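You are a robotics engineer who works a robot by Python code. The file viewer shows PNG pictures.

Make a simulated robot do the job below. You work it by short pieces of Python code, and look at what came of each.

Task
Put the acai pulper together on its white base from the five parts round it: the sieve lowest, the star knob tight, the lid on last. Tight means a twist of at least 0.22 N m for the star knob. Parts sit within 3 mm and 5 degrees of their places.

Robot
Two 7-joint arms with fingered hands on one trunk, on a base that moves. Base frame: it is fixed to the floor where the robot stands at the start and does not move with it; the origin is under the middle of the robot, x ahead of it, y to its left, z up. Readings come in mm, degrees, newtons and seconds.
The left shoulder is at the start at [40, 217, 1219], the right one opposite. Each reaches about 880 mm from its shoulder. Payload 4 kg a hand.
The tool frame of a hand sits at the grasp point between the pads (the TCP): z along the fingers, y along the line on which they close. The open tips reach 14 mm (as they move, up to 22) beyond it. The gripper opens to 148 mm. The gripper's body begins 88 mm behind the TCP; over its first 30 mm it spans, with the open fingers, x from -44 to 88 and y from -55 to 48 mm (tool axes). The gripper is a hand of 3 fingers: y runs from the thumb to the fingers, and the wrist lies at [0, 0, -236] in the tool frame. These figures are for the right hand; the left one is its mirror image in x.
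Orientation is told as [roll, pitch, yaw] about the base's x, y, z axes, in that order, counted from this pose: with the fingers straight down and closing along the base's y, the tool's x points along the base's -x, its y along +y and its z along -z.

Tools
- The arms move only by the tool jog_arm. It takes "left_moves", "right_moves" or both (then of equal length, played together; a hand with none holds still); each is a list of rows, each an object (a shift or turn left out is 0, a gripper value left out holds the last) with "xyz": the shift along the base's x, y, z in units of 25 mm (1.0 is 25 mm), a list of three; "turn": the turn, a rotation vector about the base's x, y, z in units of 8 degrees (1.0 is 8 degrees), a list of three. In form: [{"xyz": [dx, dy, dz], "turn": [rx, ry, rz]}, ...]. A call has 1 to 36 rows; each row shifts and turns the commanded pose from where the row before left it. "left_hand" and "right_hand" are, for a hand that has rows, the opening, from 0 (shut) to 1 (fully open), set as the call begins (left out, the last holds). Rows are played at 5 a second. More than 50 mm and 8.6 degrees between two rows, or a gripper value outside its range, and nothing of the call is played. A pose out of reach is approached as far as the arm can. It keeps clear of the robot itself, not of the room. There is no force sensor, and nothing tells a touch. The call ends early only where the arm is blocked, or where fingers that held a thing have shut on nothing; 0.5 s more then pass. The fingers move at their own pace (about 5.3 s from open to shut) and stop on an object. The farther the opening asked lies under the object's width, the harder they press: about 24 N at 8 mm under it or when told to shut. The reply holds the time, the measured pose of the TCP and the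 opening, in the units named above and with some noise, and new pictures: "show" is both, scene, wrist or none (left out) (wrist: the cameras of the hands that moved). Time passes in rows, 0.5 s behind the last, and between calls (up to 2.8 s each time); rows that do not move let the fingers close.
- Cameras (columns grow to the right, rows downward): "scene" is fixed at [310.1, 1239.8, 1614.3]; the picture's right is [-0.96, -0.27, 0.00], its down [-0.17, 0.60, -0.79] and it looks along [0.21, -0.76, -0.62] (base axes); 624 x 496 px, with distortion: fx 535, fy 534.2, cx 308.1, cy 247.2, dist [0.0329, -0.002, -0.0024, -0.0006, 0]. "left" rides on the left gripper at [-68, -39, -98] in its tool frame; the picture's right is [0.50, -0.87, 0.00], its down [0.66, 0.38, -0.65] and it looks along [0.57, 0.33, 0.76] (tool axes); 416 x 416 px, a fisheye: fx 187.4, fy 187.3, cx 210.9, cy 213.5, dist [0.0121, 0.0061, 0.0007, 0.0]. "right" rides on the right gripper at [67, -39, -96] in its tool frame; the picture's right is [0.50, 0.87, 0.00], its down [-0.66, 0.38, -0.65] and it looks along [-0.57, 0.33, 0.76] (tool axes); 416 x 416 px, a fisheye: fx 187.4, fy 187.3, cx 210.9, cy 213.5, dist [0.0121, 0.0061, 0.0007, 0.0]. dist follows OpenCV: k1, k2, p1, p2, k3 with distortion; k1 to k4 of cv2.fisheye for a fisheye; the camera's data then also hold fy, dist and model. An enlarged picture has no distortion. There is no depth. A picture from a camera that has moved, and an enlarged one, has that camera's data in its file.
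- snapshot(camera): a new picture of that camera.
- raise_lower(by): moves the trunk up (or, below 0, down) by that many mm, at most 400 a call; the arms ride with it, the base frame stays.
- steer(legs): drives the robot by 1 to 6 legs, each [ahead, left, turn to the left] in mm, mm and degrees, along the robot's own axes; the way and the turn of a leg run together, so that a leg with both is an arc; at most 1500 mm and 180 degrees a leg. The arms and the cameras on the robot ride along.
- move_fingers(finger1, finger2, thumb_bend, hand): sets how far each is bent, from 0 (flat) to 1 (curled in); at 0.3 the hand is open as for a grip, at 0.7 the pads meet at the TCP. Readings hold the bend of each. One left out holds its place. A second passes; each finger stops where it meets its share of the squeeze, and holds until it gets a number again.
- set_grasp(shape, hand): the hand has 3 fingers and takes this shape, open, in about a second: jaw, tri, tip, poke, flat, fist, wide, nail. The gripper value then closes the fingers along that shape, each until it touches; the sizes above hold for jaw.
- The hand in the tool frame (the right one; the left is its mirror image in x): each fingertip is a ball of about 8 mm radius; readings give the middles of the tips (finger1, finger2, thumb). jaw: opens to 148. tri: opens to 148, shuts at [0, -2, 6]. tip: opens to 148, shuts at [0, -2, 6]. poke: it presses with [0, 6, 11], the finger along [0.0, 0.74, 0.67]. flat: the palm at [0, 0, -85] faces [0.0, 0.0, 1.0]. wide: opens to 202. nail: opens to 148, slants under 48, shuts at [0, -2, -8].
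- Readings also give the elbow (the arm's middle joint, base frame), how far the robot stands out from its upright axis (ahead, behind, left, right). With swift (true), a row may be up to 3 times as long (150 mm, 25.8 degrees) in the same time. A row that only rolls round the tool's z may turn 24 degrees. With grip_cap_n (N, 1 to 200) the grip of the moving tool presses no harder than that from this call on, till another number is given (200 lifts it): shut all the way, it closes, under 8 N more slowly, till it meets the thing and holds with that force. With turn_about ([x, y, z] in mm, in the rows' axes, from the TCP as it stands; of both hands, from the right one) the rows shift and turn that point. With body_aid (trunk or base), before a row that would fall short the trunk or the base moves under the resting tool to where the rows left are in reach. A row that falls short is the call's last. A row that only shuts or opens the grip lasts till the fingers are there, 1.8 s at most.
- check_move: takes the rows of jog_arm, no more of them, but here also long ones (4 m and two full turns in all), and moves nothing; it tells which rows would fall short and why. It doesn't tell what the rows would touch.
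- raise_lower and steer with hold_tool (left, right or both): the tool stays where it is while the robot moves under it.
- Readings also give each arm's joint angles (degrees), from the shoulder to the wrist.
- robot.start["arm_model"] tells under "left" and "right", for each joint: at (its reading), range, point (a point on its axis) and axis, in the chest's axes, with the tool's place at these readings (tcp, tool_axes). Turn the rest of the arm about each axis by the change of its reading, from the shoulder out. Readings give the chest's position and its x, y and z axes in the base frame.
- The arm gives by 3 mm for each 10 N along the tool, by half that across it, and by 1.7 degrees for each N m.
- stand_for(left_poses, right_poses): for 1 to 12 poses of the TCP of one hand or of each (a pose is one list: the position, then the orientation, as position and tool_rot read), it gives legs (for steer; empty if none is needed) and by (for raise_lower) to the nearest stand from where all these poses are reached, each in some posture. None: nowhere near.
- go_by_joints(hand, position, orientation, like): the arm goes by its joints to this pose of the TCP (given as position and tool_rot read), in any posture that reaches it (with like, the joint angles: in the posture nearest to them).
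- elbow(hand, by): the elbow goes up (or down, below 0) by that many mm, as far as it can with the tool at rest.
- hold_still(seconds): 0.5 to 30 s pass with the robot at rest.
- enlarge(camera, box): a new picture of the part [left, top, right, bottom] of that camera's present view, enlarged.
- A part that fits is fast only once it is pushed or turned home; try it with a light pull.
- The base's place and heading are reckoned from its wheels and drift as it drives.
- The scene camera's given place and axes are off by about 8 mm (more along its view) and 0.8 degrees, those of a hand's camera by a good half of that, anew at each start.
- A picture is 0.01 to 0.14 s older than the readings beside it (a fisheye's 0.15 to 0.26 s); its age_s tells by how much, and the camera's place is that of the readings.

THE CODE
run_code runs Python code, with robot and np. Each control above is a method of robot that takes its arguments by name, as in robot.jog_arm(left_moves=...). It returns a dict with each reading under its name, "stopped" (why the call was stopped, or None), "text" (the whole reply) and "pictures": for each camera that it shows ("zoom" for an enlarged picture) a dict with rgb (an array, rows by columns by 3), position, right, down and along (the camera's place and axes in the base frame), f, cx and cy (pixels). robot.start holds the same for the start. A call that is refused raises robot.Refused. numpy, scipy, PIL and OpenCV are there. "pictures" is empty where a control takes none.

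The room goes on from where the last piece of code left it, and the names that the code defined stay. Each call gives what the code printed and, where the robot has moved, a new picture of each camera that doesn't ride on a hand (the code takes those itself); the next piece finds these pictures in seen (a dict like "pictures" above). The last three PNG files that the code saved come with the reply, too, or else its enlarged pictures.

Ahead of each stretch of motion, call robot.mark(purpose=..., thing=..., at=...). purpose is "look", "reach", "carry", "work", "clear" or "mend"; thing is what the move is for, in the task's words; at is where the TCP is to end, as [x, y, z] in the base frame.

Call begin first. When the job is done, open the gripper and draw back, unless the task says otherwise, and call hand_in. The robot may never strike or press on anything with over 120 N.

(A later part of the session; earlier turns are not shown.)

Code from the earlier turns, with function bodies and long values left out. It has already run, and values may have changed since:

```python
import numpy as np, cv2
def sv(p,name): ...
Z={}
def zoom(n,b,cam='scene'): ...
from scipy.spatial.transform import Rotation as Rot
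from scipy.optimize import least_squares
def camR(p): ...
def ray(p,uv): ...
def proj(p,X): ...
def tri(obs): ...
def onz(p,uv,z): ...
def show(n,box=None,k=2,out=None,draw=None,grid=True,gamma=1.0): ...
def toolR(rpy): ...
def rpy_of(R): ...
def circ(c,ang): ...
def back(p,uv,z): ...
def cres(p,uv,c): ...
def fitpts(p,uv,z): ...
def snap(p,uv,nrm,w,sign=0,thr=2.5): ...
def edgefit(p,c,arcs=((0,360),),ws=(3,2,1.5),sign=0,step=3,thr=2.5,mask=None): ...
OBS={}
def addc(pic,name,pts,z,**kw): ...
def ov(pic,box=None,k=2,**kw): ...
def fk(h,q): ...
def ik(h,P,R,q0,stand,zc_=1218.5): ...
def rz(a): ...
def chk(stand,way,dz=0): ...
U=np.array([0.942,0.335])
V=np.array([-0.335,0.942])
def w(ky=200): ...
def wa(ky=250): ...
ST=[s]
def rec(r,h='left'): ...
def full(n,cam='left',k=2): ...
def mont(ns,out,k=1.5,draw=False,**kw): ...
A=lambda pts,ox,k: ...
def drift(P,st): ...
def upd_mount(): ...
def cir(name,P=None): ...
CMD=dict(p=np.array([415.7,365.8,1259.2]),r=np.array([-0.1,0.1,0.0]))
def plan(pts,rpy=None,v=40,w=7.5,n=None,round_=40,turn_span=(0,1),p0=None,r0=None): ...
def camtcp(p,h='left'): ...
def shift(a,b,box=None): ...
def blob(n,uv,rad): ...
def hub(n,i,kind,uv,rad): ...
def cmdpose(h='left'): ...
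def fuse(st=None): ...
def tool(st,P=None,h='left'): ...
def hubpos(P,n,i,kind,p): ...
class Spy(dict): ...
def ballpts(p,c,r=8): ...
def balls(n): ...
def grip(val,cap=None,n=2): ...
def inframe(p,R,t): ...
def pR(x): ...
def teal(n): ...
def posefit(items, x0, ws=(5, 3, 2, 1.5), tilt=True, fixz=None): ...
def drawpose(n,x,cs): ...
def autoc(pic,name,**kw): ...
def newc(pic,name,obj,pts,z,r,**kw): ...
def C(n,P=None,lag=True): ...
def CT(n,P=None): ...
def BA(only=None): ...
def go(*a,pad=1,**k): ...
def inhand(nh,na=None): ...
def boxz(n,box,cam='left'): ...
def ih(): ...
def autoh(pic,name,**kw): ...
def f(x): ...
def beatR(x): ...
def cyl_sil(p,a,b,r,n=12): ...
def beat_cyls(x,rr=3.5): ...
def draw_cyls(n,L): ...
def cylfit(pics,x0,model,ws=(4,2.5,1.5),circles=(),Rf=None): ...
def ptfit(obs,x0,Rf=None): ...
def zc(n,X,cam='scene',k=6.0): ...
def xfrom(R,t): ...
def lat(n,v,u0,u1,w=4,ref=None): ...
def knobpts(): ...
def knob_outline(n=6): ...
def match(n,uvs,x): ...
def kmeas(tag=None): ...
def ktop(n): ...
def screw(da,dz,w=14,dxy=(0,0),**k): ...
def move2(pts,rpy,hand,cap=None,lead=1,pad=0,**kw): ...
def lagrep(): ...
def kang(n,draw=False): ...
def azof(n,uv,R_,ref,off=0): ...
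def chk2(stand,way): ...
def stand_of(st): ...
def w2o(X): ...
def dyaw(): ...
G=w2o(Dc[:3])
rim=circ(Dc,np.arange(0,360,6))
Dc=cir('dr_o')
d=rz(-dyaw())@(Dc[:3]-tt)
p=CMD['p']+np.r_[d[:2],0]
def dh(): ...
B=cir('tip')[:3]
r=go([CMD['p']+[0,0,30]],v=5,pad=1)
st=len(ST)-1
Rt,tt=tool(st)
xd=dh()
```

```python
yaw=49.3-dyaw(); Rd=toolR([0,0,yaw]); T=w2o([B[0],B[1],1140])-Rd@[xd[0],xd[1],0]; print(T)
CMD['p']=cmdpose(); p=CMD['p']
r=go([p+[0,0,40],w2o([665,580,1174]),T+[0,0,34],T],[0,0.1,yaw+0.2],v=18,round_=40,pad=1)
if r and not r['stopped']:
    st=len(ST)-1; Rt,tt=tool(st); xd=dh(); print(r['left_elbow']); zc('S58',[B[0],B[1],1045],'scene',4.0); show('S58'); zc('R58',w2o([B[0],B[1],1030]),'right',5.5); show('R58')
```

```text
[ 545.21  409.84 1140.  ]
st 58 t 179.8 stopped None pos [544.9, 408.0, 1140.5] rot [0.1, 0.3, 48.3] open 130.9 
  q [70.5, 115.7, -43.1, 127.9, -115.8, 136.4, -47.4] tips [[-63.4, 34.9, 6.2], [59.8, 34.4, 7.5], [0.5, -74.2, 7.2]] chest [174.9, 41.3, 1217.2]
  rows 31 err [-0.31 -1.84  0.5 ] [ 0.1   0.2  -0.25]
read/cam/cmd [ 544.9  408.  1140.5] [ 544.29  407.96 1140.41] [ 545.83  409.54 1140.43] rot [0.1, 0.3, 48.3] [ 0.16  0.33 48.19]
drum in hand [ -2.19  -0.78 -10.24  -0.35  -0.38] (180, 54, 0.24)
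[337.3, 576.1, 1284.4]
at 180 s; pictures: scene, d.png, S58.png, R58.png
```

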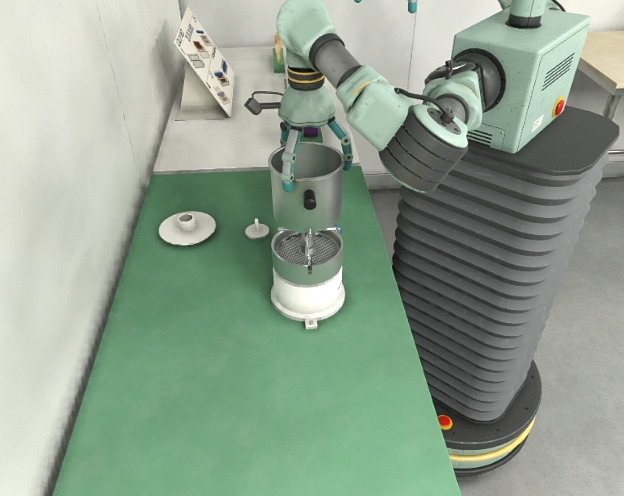

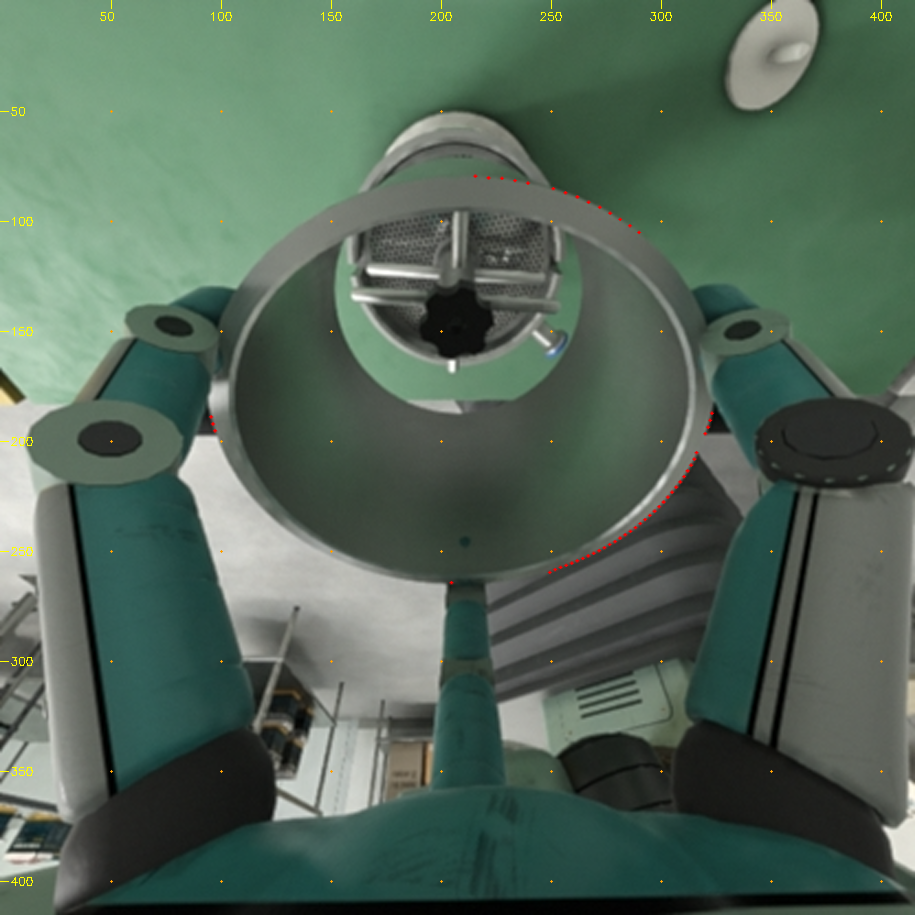

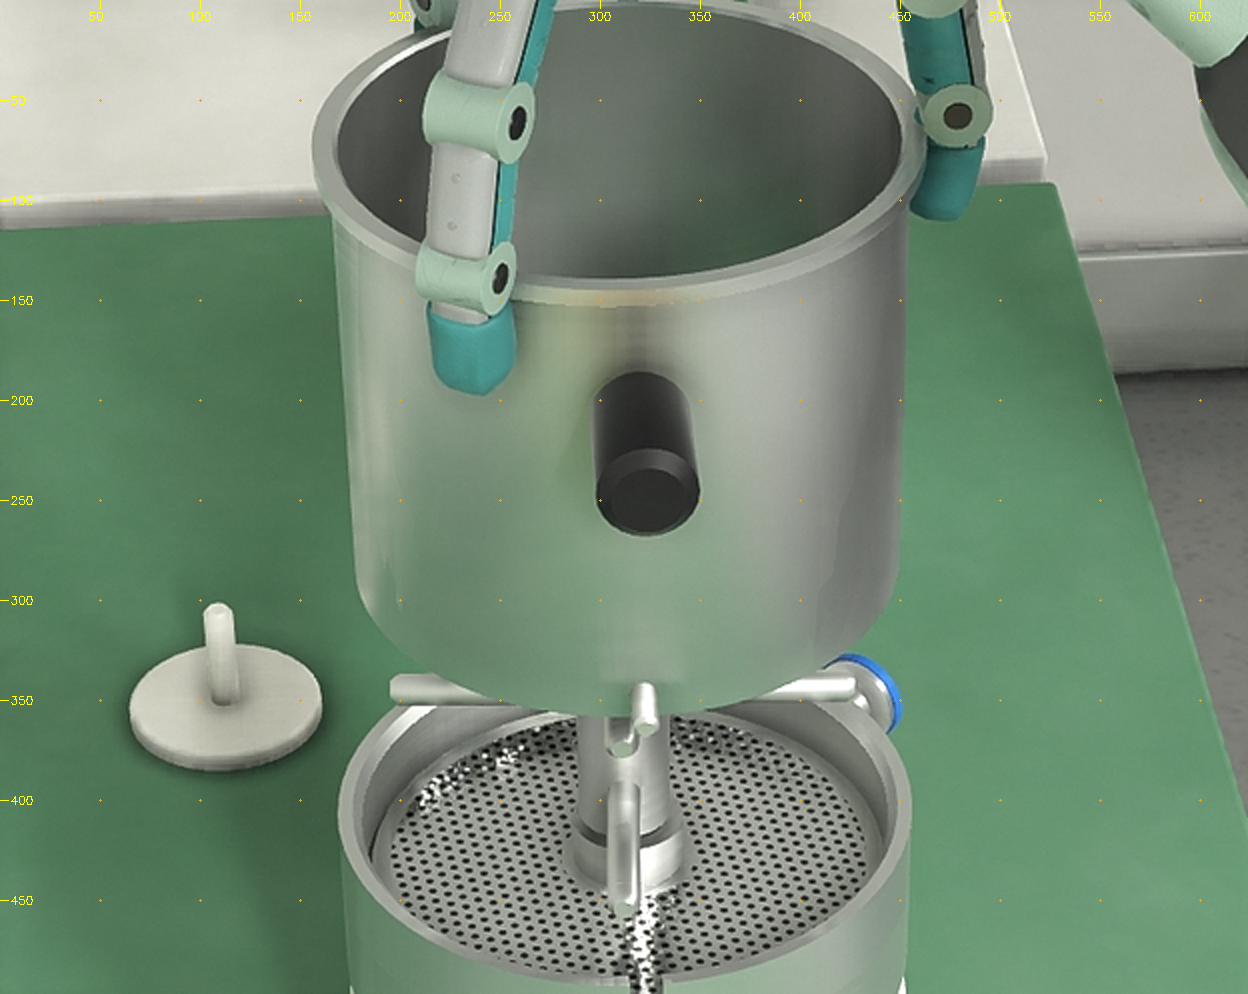

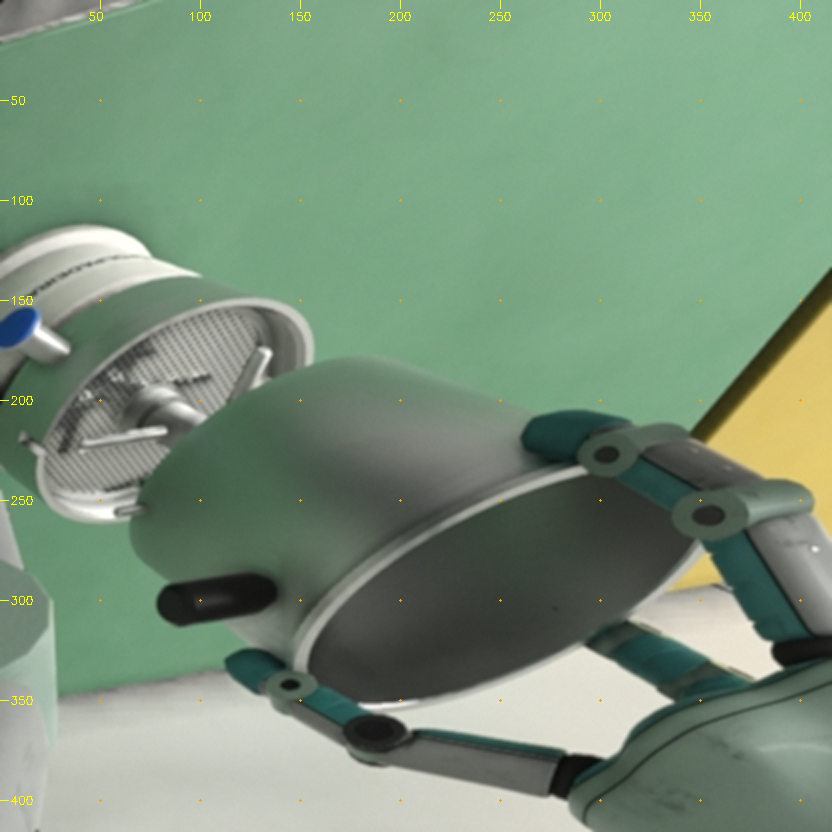

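```python
def drum_meas(x0):
    st=len(ST)-1; Rt,tt=tool(st); L='L%di'%st; S='S%d'%st; Ld='L%dd'%st
    zc(L,w2o([B[0],B[1],x0[2]-125]),'left',2.7)
    if Ld not in Z: boxz(Ld,[70,75,350,355])
    if S not in Z: zc(S,[B[0],B[1],x0[2]-90],'scene',4.2)
    return L,S,Ld
x0=np.r_[tt+Rt@[-2.2,-0.6,-10.2],0,0]; print(x0)
L,S,Ld=drum_meas(x0)
print(edgefit(C('L54d'),[Dc[0],Dc[1],819.5,61],arcs=((40,300),),ws=(3,2),sign=1,thr=1.2)[::2])
autoc(L,'rim_o',sign=0,ws=(4,2,1.5),arcs=((125,190),(210,240),(-10,50)),step=2)
hub(S,1,'d',(479,58),11);hub(S,0,'d',(250,139),10);hub(Ld,0,'d',(79,148),12)
SD=BA(only=['drift','base','58']); Rt,tt=tool(58); B=cir('tip')[:3]; x0=np.r_[tt+Rt@[-2.2,-0.6,-10.2],0,0]
RI=61.2
x=posefit([(Ld,0,68.84,0,[(-20,60),(100,185),(215,300)]),(L,-114.3,RI,0,[(90,180),(225,310)]),(S,0,68.84,0,[(-20,30),(210,280)]),(S,-114.3,65.3,0,[(25,65),(150,190)])],x0,ws=(4,2.5,1.5))
bot=x[:3]+pR(x)@[0,0,-114.3]; print('top',x[:3]-B,'bot',bot-B)
lat(S,270,177,450,3);lat(S,130,168,454.5,3);lat(S,408,169,456,3)
print('pin az',azof(S,(322.7,364.5),78,B,U@(bot-B)[:2]))
show(L,None,2.4,draw=drawpose(L,x,[(-114.3,RI)])+[OBS[(L,'rim_o')]]);show(S,[140,0,500,497],2.3,draw=drawpose(S,x,[(0,68.84),(-114.3,65.3)]))
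```

```text
[ 540.98  416.28 1150.63    0.      0.  ]
(array([723.81, 651.84, 819.5 ,  62.71]), (87, 81, 0.12))
L58i rim_o [541.22 418.32 962.07  72.11] (78, 65, 0.21)
S58 1 d [478.52  57.58] [-0.48 -0.42]
S58 0 d [249.69 138.95] [-0.31 -0.05]
L58d 0 d [ 78.79 147.97] [-0.21 -0.03]
big: [(('Rd2', 'dr_o'), 12)]
('cam', 'left') [-0.08  1.52  4.    0.6   0.16  0.19] +- [0.22 0.21 0.61 0.05 0.05 0.07]
('cam', 'right') [10.35 -1.28 -8.4  -0.2   0.24  0.4 ] +- [0.84 0.97 0.99 0.07 0.06 0.09]
('cam', 'scene') [-0.85 -4.92  5.55  0.14 -0.52 -0.28] +- [0.77 0.82 0.97 0.05 0.03 0.05]
('drift', 0) [-0.53  0.26 -0.11] +- [0.68 0.8  0.08]
('drift', 2) [ 0.   -0.22  0.93] +- [0.9  0.93 0.1 ]
('hub', 'd', 58) [ 75.79 -14.43] +- [0.28 0.74]
('o', 'base') [540.62 417.69] +- [0.22 0.25]
('st', 'left', 58) [-0.07 -0.29 -0.03 -0.02  0.07 -0.03] +- [0.41 0.46 0.39 0.07 0.07 0.08]
pose [ 540.71  415.74 1149.54   -0.75    0.3 ] [(42, 0.03, 0.18), (22, 0.24, 0.24), (23, 0.09, 0.27), (19, 0.27, 0.27)]
top [  0.08  -1.96 101.25] bot [ -0.52  -3.44 -13.04]
S58 270 [176.45 449.45] lateral -1.28 along az 16 width 130.51
S58 130 [166.56 453.53] lateral -0.75 along az 16 width 130.8
S58 408 [168.48 455.49] lateral 0.05 along az 16 width 144.08
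pin az 108.26105338755382
at 180 s; pictures: L58i.png, S58.png
```

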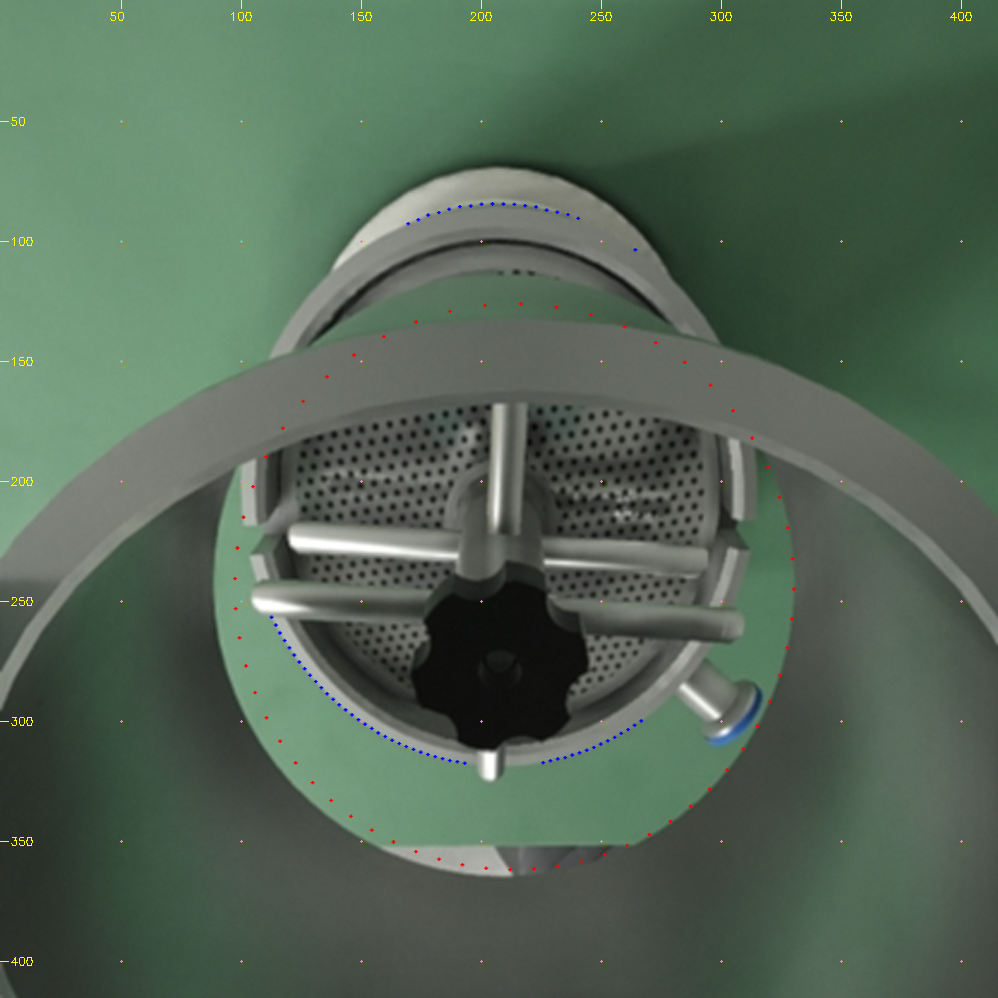

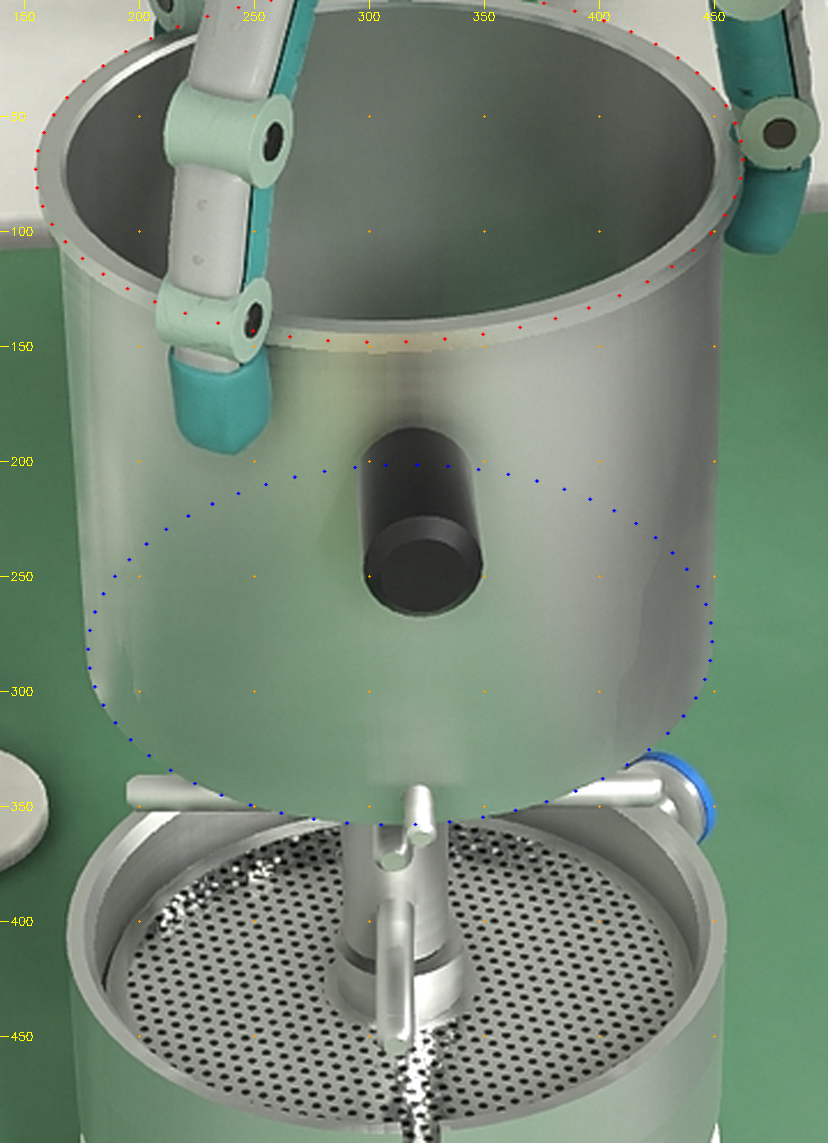

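```python
print(edgefit(C(L),fitpts(C(L),A([(214,580),(795,580),(500,877),(300,790),(710,785)],0,2.4),1035.5),arcs=((95,165),(230,305)),ws=(2,1.5),thr=1.2)[::2])
RI=63.0
def dfit(L,S,Ld,x0,ws=(4,2.5,1.5)):
    x=posefit([(Ld,0,68.84,0,[(-20,60),(100,185),(215,300)]),(L,-114.3,RI,0,[(90,170),(228,310)]),(S,0,68.84,0,[(-20,30),(210,280)]),(S,-114.3,65.3,0,[(25,65),(150,190)])],x0,ws=ws)
    bot=x[:3]+pR(x)@[0,0,-114.3]; print('top',x[:3]-B,'bot',bot-B); return x,bot
x,bot=dfit(L,S,Ld,np.r_[540.5,416,1149.7,0,0.3])
uo=-1.35; paz=azof(S,(322.7,364.5),78,B,-uo); haz=azof(S,(323.7,250),103.5,B,0.8); print('pin',paz,azof(S,(322.7,364.5),78,B,uo),'handle',haz,azof(S,(323.7,250),103.5,B,-0.8))
for a in (107,108,109,110): print(a,proj(C(S),[x[:3]+pR(x)@(rz(a)@[78,0,-107.8]),x[:3]+pR(x)@(rz(a)@[103.5,0,-30])]).ravel())
show(L,None,2.4,draw=drawpose(L,x,[(-114.3,RI)]));
```

```text
(array([ 539.33,  416.25, 1035.5 ,   63.39]), (49, 49, 0.15))
pose [ 540.67  415.66 1150.37    0.26    0.53] [(59, 0.07, 0.16), (40, 0.18, 0.18), (24, -0.3, 0.31), (19, 0.06, 0.09)]
top [  0.05  -2.03 102.08] bot [ -1.01  -1.52 -12.21]
pin 110.46395491351541 108.47648246992739 handle 109.39872489191379 108.51164665643749
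107 [318.15 362.16 316.97 248.52]
108 [321.17 362.04 321.28 248.36]
109 [324.19 361.9  325.59 248.17]
110 [327.2  361.73 329.89 247.93]
at 180 s; pictures: L58i.png
```

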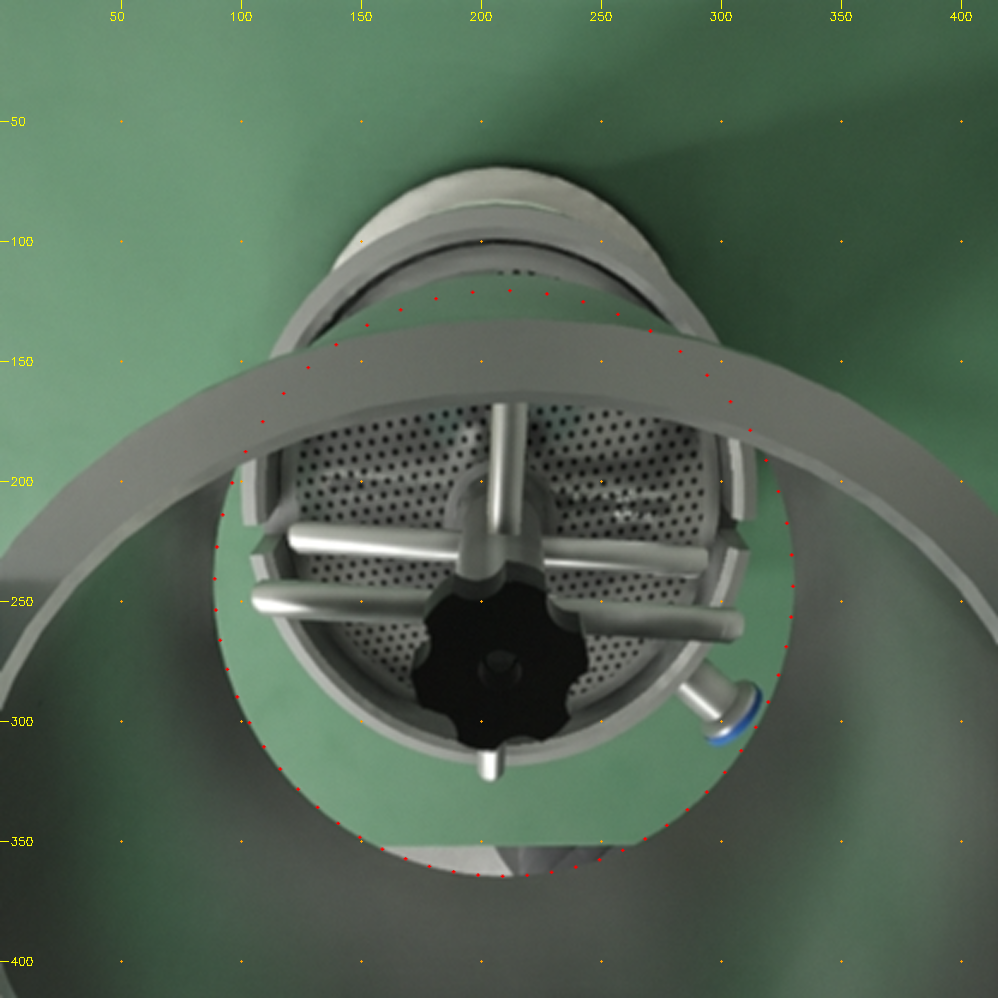

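```python
def dcorr(x,dyaw_,k=1.0):
    Rt,tt=tool(len(ST)-1); dR=Rot.from_rotvec(np.radians([-x[3]*k,-x[4]*k,dyaw_])).as_matrix(); bot=x[:3]+pR(x)@[0,0,-114.3]
    d=rz(-dyaw())@(np.r_[B[:2],bot[2]]+dR@(tt-bot)-tt); print('shift',d); return CMD['p']+d,rpy_of(dR@toolR(CMD['r']))
p,rp=dcorr(x,0.8,0.9)
r=go([p-[0,0,8],p-[0,0,70]],rp,v=10,round_=5,turn_span=(0,0.3),pad=1)
st=len(ST)-1; Rt,tt=tool(st); x0=np.r_[tt+Rt@[-1.9,-0.9,-10.0],0,0]; L,S,Ld=drum_meas(x0); zc('S59p',[B[0]-22,B[1]+64,965],'scene',6)
autoc(L,'rim_o',sign=0,ws=(4,2,1.5),arcs=((-12,50),),step=1.5); autoc(L,'kn_seat',sign=0,ws=(5,3,1.5),step=8,thr=0.8)
show(L,None,2.4,draw=drawpose(L,x0,[(-114.3,RI)])+[OBS[(L,'rim_o')],OBS[(L,'kn_seat')]],gamma=0.7);show(S,[140,0,500,497],2.3,draw=drawpose(S,x0,[(0,68.84),(-114.3,65.3)]));show('S59p',[80,100,540,350],2.6)
```

```text
shift [ 0.19  1.92 -0.  ]
st 59 t 182.9 stopped None pos [547.3, 410.1, 1071.0] rot [-0.7, 0.1, 49.2] open 130.9 
  q [80.5, 117.5, -63.9, 133.6, -117.1, 122.4, -38.6] tips [[-63.4, 34.9, 6.2], [59.8, 34.4, 7.5], [0.5, -74.2, 7.2]] chest [174.8, 41.2, 1217.3]
  rows 12 err [ 1.9  -1.66  1.  ] [-0.19  0.14 -0.15]
read/cam/cmd [ 547.3  410.1 1071. ] [ 545.33  410.17 1070.45] [ 546.07  411.47 1070.32] rot [-0.7, 0.1, 49.2] [-0.73 -0.05 49.  ]
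L59i rim_o [547.55 420.19 962.31  65.88] (42, 37, 0.35)
L59i kn_seat [ 540.74  417.69 1055.08    3.84] (45, 39, 0.33)
at 183 s; pictures: scene, L59i.png, S59.png, S59p.png
```

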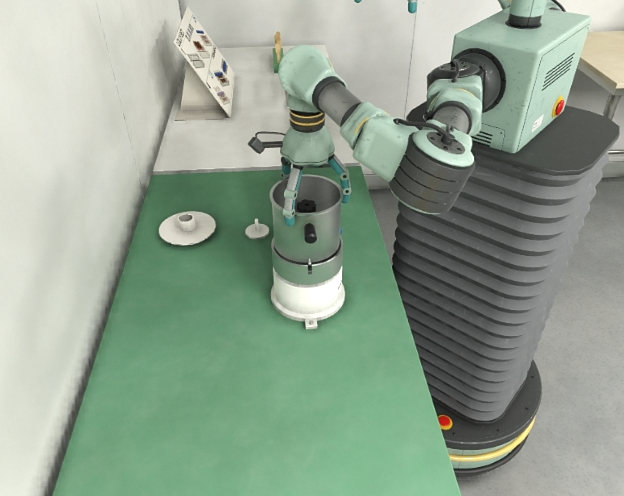

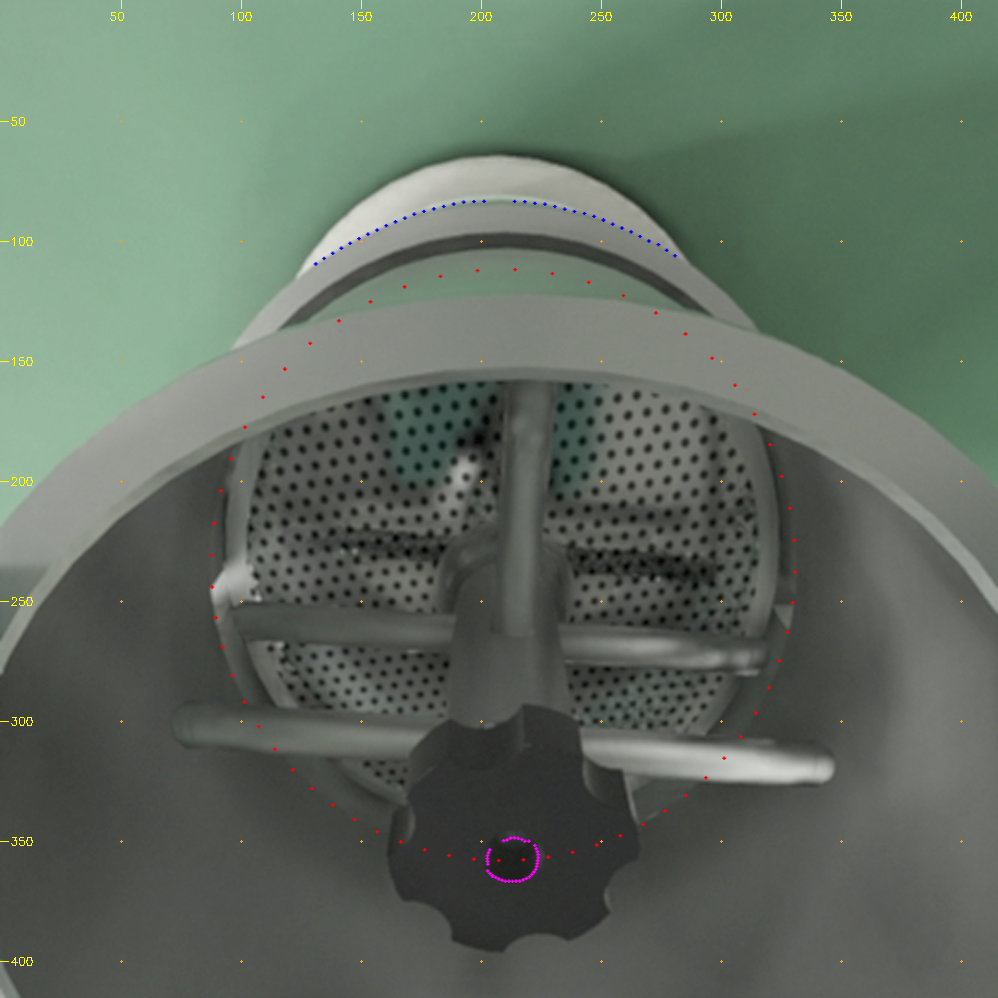

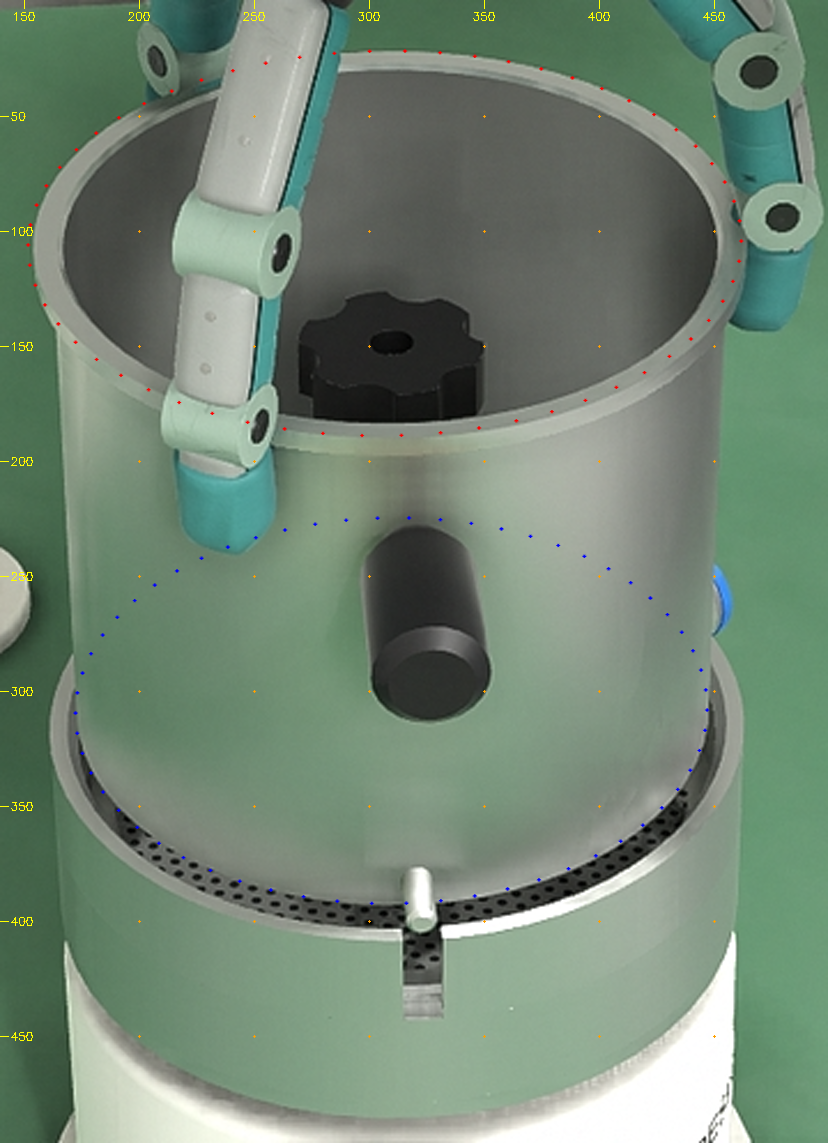

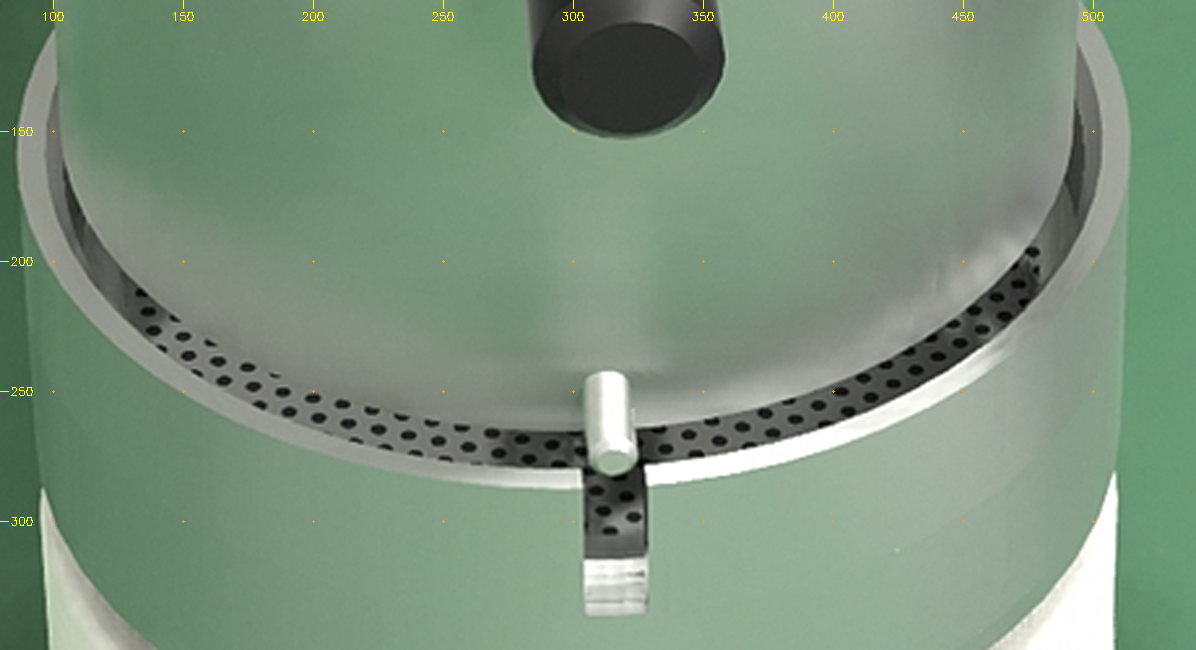

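```python
def fixfit(n,c,arcs,ws=(3,2,1.5),sign=0,thr=1.5,step=1.5):
    p=C(n); c=np.array(c,float); ang=np.concatenate([np.arange(a,b,step) for a,b in arcs])
    for w in ws:
        uv=proj(p,circ(c,ang)); tg=proj(p,circ(c,ang+0.1))-uv; tg/=np.linalg.norm(tg,axis=1)[:,None]
        nn=np.c_[tg[:,1],-tg[:,0]]; nn*=np.sign(((uv-proj(p,c[:3]))*nn).sum(1))[:,None]; e=snap(p,uv,nn,w,sign,thr)
        o=least_squares(lambda x:cres(p,e,np.r_[x,c[2:]]),c[:2],loss='cauchy',f_scale=0.4); c[:2]=o.x
    print(n,c-[B[0],B[1],0,0],len(e),len(ang),np.median(np.abs(o.fun)).round(2)); return c
del OBS[(L,'kn_seat')]
a=fixfit(L,cir('rim_o'),[(-25,60)]); b=fixfit(L,[x0[0],x0[1],966.2,65.3],[(-12,50)],sign=-1); b2=fixfit(L,[x0[0],x0[1],966.2,RI],[(95,165),(235,310)],thr=0.8)
print('hand cam u,v',U@(b-a)[:2],V@(b-a)[:2],U@(b2-a)[:2],V@(b2-a)[:2])
l1,_=lat('S59p',140,102,493,2.5); l0,_=lat('S59p',157,86.5,514.5,2.5); lat(S,160,165,453,3)
x,bot=dfit(L,S,Ld,x0)
```

```text
L59i [  0.84   0.16 962.31  71.97] 47 57 0.27
L59i [  1.68   0.23 966.2   65.3 ] 41 42 0.11
L59i [  1.82   0.25 966.2   63.  ] 69 97 0.31
hand cam u,v 0.8159320054904899 -0.211928357674025 0.9518599334122839 -0.23978546885694346
S59p 140 [492.48] lateral -64.48 along az 16 width 0.0
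Traceback (most recent call last):
  File "code77", line 12, in <module>
    l1,_=lat('S59p',140,102,493,2.5); l0,_=lat('S59p',157,86.5,514.5,2.5); lat(S,160,165,453,3)
         ~~~^^^^^^^^^^^^^^^^^^^^^^^^
  File "code46", line 6, in lat
    assert len(q)==2
           ^^^^^^^^^
AssertionError
at 183 s; pictures: none, as the robot has not moved
```

```python
p=CMD['p']+np.r_[-0.9*U+0.2*V,0]
r=go([p-[0,0,2],p-[0,0,23.5]],v=3.2,round_=2,pad=1)
st=len(ST)-1; Rt,tt=tool(st); xd=dh(); zc('S60p',[B[0]-22,B[1]+64,965],'scene',6); zc('S60',[B[0],B[1],1000],'scene',4.2); zc('R60',w2o([B[0]+22,B[1]-64,960]),'right',9)
c=fixfit('S60',[B[0],B[1],1058.8,68.84],[(-20,30),(210,280)],ws=(5,3,1.5))
show('S60p',[80,100,540,350],2.6); show('R60'); show('S60',[140,0,500,497],2,draw=[proj(C('S60'),circ([B[0],B[1],1058.8,68.84],np.arange(0,360,6)))])
```

```text
st 60 t 186.0 stopped None pos [544.9, 410.7, 1048.7] rot [-0.5, 0.1, 49.2] open 130.8 
  q [81.5, 118.2, -69.4, 134.7, -117.6, 117.8, -36.4] tips [[-63.4, 34.9, 6.2], [59.8, 34.4, 7.5], [0.5, -74.2, 7.2]] chest [174.8, 41.8, 1217.2]
  rows 12 err [ 0.42 -0.95  2.2 ] [ 0.01  0.14 -0.15]
read/cam/cmd [ 544.9  410.7 1048.7] [ 543.5   410.11 1048.86] [ 545.09  411.38 1046.83] rot [-0.5, 0.1, 49.2] [-0.53  0.1  49.  ]
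drum in hand [ -2.25  -0.61 -10.63  -0.38  -0.17] (180, 116, 0.26)
S60 [  -0.8    -0.86 1058.8    68.84] 79 81 0.07
at 186 s; pictures: scene, S60p.png, R60.png, S60.png
```

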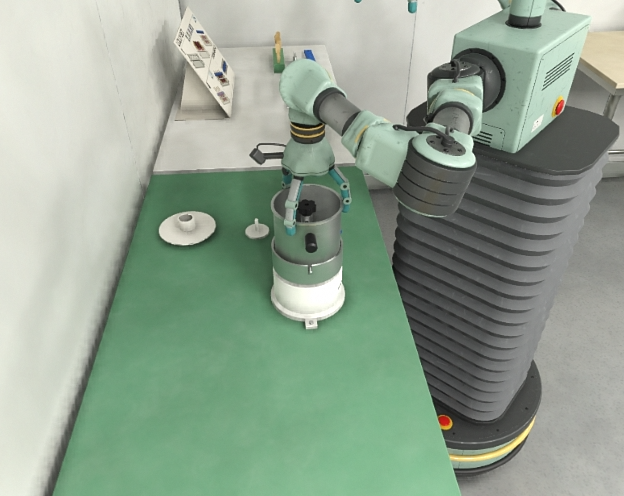

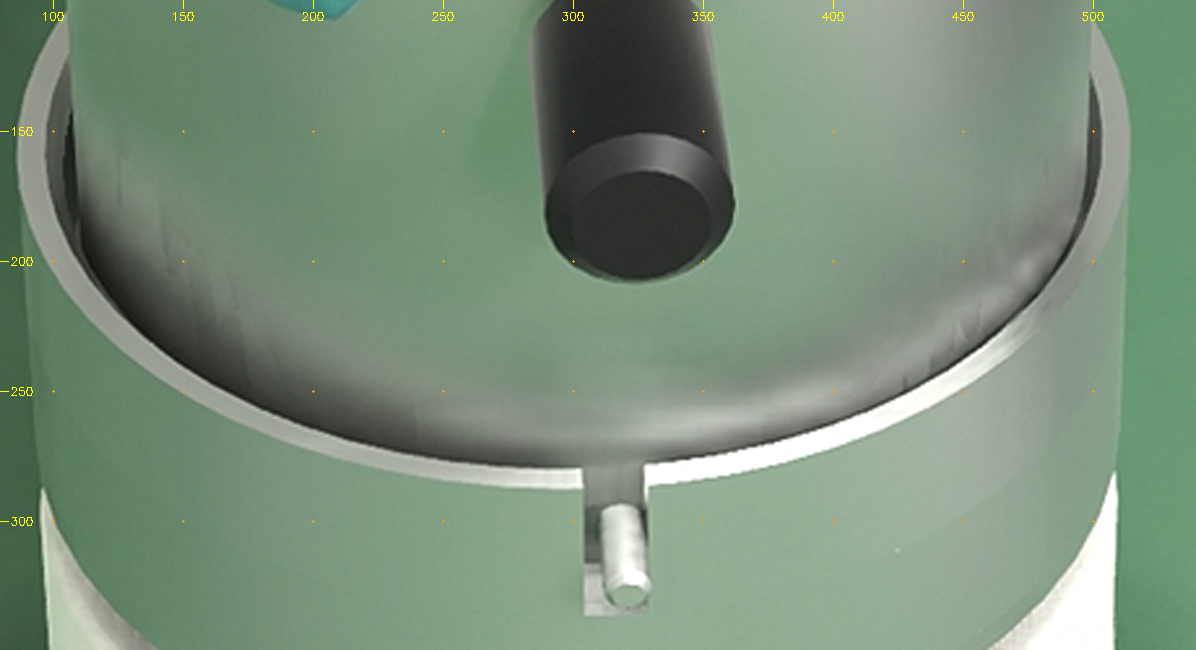

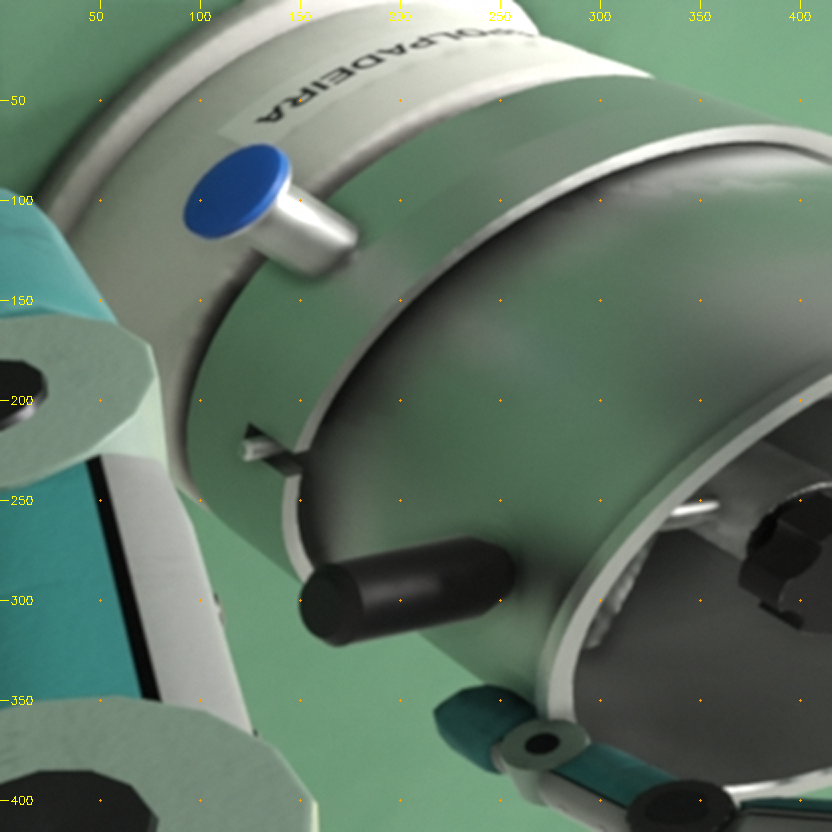

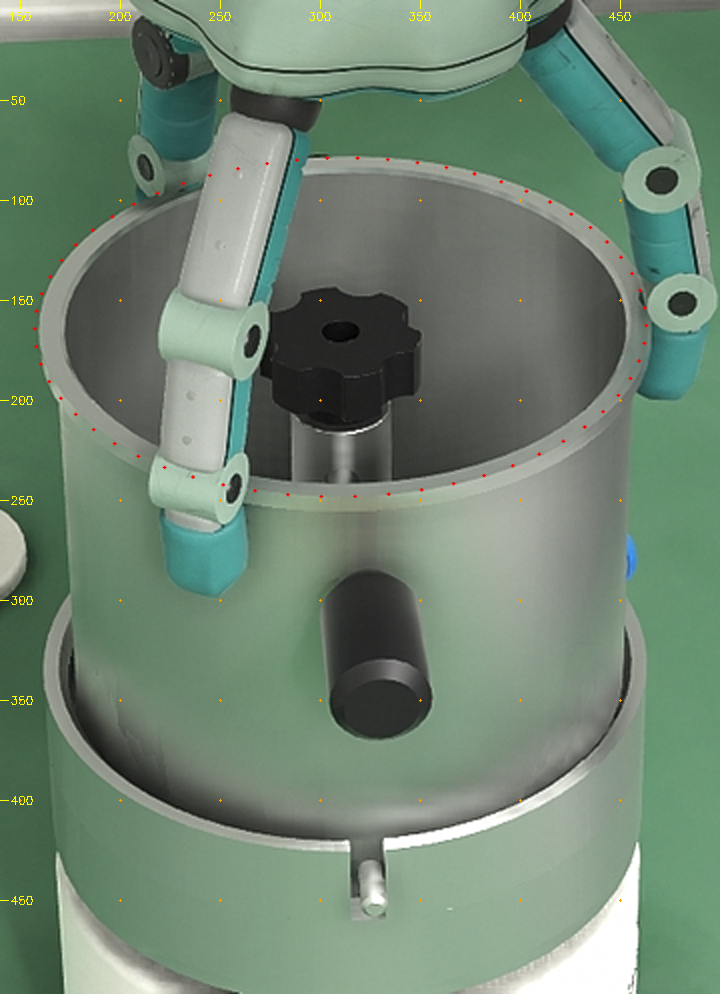

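```python
robot.mark(purpose='clear',thing='drum',at=w2o([B[0],B[1],1100]).tolist())
grip(1.0,n=1)
Lc=cir('lid_t'); G=w2o(Lc[:3]); print(Lc,cir('lid_o'),G)
def elb():
    r=ST[-1]; ax=np.array(r['chest axes']); sh=np.array(r['chest position'])+np.array([36.3,214.6,1.3])@ax; e=np.array(r['left_elbow']); w=np.array(r['left_position'])+[0,0,236]
    rim=np.array([w2o(q) for q in circ([B[0],B[1],1059.3,69],np.arange(0,360,5))])
    seg=np.r_[np.linspace(sh,e,40),np.linspace(e,w,40)]; d=np.linalg.norm(seg[:,None]-rim[None],axis=2).min()
    a=(w-sh)/np.linalg.norm(w-sh); v=(e-sh)-a*((e-sh)@a); print('elbow',e,'swivel',np.degrees(np.arcsin(v[2]/np.linalg.norm(v))).round(),'radius',np.linalg.norm(v).round(),'arm axis to rim',d.round()); return d
if ST[-1]['left_opening']>144:
    CMD['p']=cmdpose(); p=CMD['p']
    r=go([p+[0.8,1.8,6],p+[1,2,42]],v=12,round_=5,pad=0)
    robot.mark(purpose='reach',thing='lid',at=[G[0],G[1],852])
    r=go([CMD['p']+[60,-25,12],G+[-40,20,215],G+[0,0,140]],[0,0.1,0],hand=0.42,v=28,round_=60,pad=0); elb()
    zc('S63',[B[0],B[1],1000],'scene',4.2); show('S63',[140,0,500,497],2)
```

```text
st 61 t 188.1 stopped None pos [543.4, 410.8, 1047.3] rot [-0.5, 0.1, 49.2] open 147.0 
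  q [81.4, 118.1, -70.0, 134.6, -117.8, 117.2, -36.2] tips [[-71.0, 41.2, 5.8], [70.7, 41.0, 6.0], [0.7, -81.6, 6.0]] chest [173.0, 41.8, 1217.0]
[894.97 266.59 858.99  20.05] [894.97 266.59 831.02  69.98] [898.7  254.71 858.99]
st 62 t 189.7 stopped None pos [546.4, 412.6, 1088.7] rot [-0.5, 0.1, 49.2] open 147.0 
  q [78.2, 117.2, -59.0, 131.7, -116.5, 125.7, -41.2] tips [[-71.0, 41.2, 5.8], [70.7, 41.0, 6.0], [0.7, -81.6, 6.0]] chest [173.0, 41.7, 1216.9]
  rows 6 err [ 0.15 -0.79  0.22] [ 0.01  0.14 -0.15]
st 63 t 194.0 stopped None pos [898.6, 254.3, 999.8] rot [0.1, 0.3, -0.1] open 63.2 
  q [86.2, 53.9, -76.9, 57.5, -138.4, 120.2, -102.2] tips [[-34.2, 18.5, 4.8], [33.9, 19.1, 5.5], [-1.1, -38.9, 5.8]] chest [176.9, 40.5, 1217.3]
  rows 19 err [-0.1  -0.41  0.81] [ 0.1  0.2 -0.1]
elbow [ 640.9  363.1 1206.6] swivel -10.0 radius 127.0 arm axis to rim 150.0
at 194 s; pictures: scene, S63.png
```

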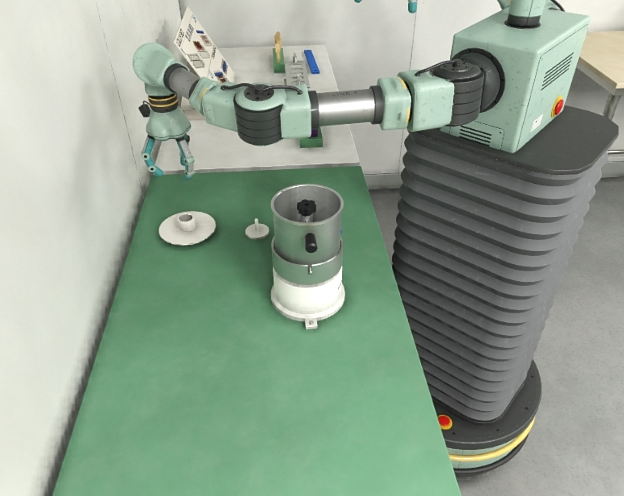

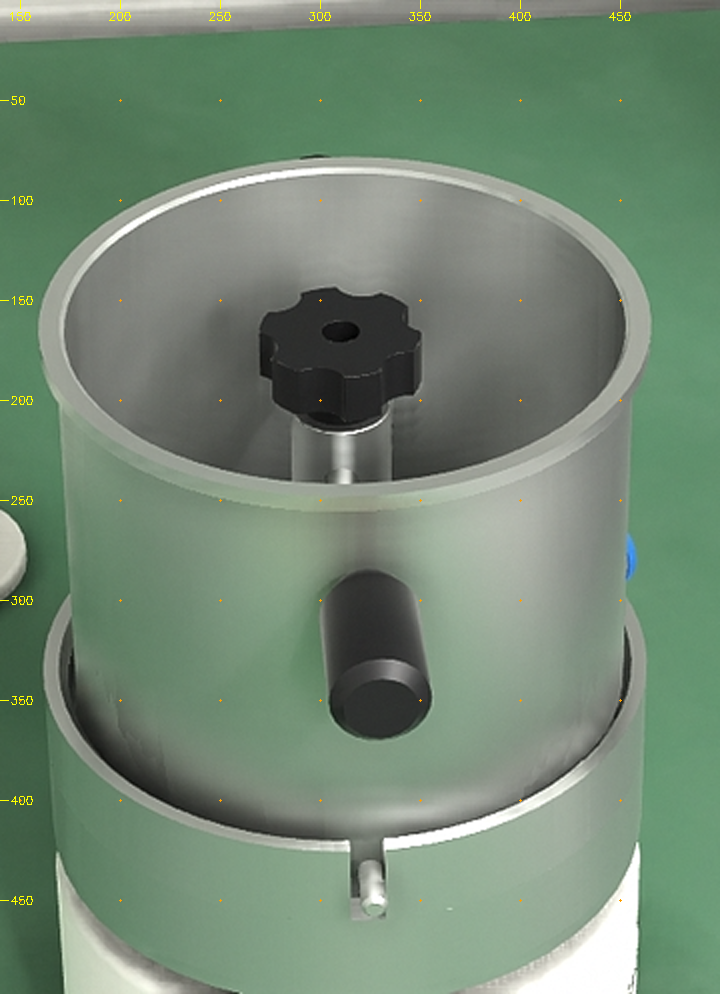

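```python
r=rec(robot.elbow(hand='left',by=80)); elb()
zc('L64',G-[0,0,20],'left',3.2); autoc('L64','lid_o',sign=-1,ws=(8,3,1.5),mask=teal('L64')); SD=BA(only=['drift','lid']); G=w2o(cir('lid_t')[:3])
CMD['p']=cmdpose()
r=go([G+[0,0,32]],v=22,pad=1); elb()
st=len(ST)-1; Rt,tt=tool(st)
zc('L65',G-[0,0,14],'left',2.0); zc('S65',cir('lid_t')[:3]); 
show('L65',None,2,draw=[proj(C('L65'),circ(cir(k),np.arange(0,360,10))) for k in('lid_o','lid_t')]); show('S65')
```

```text
st 64 t 195.9 stopped None pos [898.7, 254.2, 999.7] rot [0.1, 0.3, -0.1] open 63.2 
  q [108.9, 51.0, -126.6, 57.4, -96.5, 94.4, -92.0] tips [[-34.2, 18.5, 4.8], [33.9, 19.1, 5.5], [-1.1, -38.9, 5.8]] chest [176.9, 40.1, 1218.0]
elbow [ 635.2  351.4 1283.1] swivel 26.0 radius 126.0 arm axis to rim 205.0
read/cam/cmd [898.7 254.2 999.7] [ 897.74  253.99 1000.25] [898.35 255.3  998.58] rot [0.1, 0.3, -0.1] [ 0.16  0.53 -0.34]
L64 lid_o [893.88 267.55 831.02  70.06] (120, 120, 0.13)
big: [(('Rd2', 'dr_o'), 12), (('L59i', 'rim_o'), 19)]
('c', 'lid_i') [858.68  15.82] +- [0.72 0.13]
('c', 'lid_o') [831.43  69.91] +- [0.73 0.11]
('c', 'lid_t') [859.37  20.03] +- [0.73 0.17]
('cam', 'left') [-0.    1.58  3.93  0.6   0.15  0.19] +- [0.21 0.2  0.61 0.05 0.05 0.07]
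('cam', 'right') [10.06 -1.11 -7.99 -0.22  0.24  0.37] +- [0.82 0.96 0.96 0.07 0.06 0.09]
('cam', 'scene') [-0.67 -5.26  5.35  0.14 -0.51 -0.28] +- [0.76 0.8  0.95 0.04 0.03 0.05]
('drift', 0) [-0.46  0.32 -0.11] +- [0.68 0.79 0.08]
('drift', 2) [-0.09 -0.42  0.93] +- [0.71 0.78 0.08]
('o', 'lid') [894.57 266.94] +- [0.47 0.5 ]
('st', 'left', 64) [ 0.58 -0.37 -0.1  -0.02 -0.03 -0.  ] +- [0.45 0.46 0.44 0.08 0.08 0.08]
st 65 t 198.0 stopped None pos [900.5, 255.0, 890.6] rot [0.1, 0.3, -0.1] open 63.2 
  q [94.4, 50.2, -122.0, 54.3, -93.5, 81.7, -87.9] tips [[-34.2, 18.5, 4.8], [33.9, 19.1, 5.5], [-1.1, -38.9, 5.8]] chest [177.0, 40.2, 1218.0]
  rows 9 err [ 2.08 -0.22 -0.77] [ 0.1  0.2 -0.1]
elbow [ 647.6  343.9 1223.4] swivel 29.0 radius 120.0 arm axis to rim 166.0
read/cam/cmd [900.5 255.  890.6] [898.65 254.29 891.06] [898.35 255.3  891.58] rot [0.1, 0.3, -0.1] [ 0.14  0.38 -0.29]
at 198 s; pictures: scene, L65.png, S65.png
```

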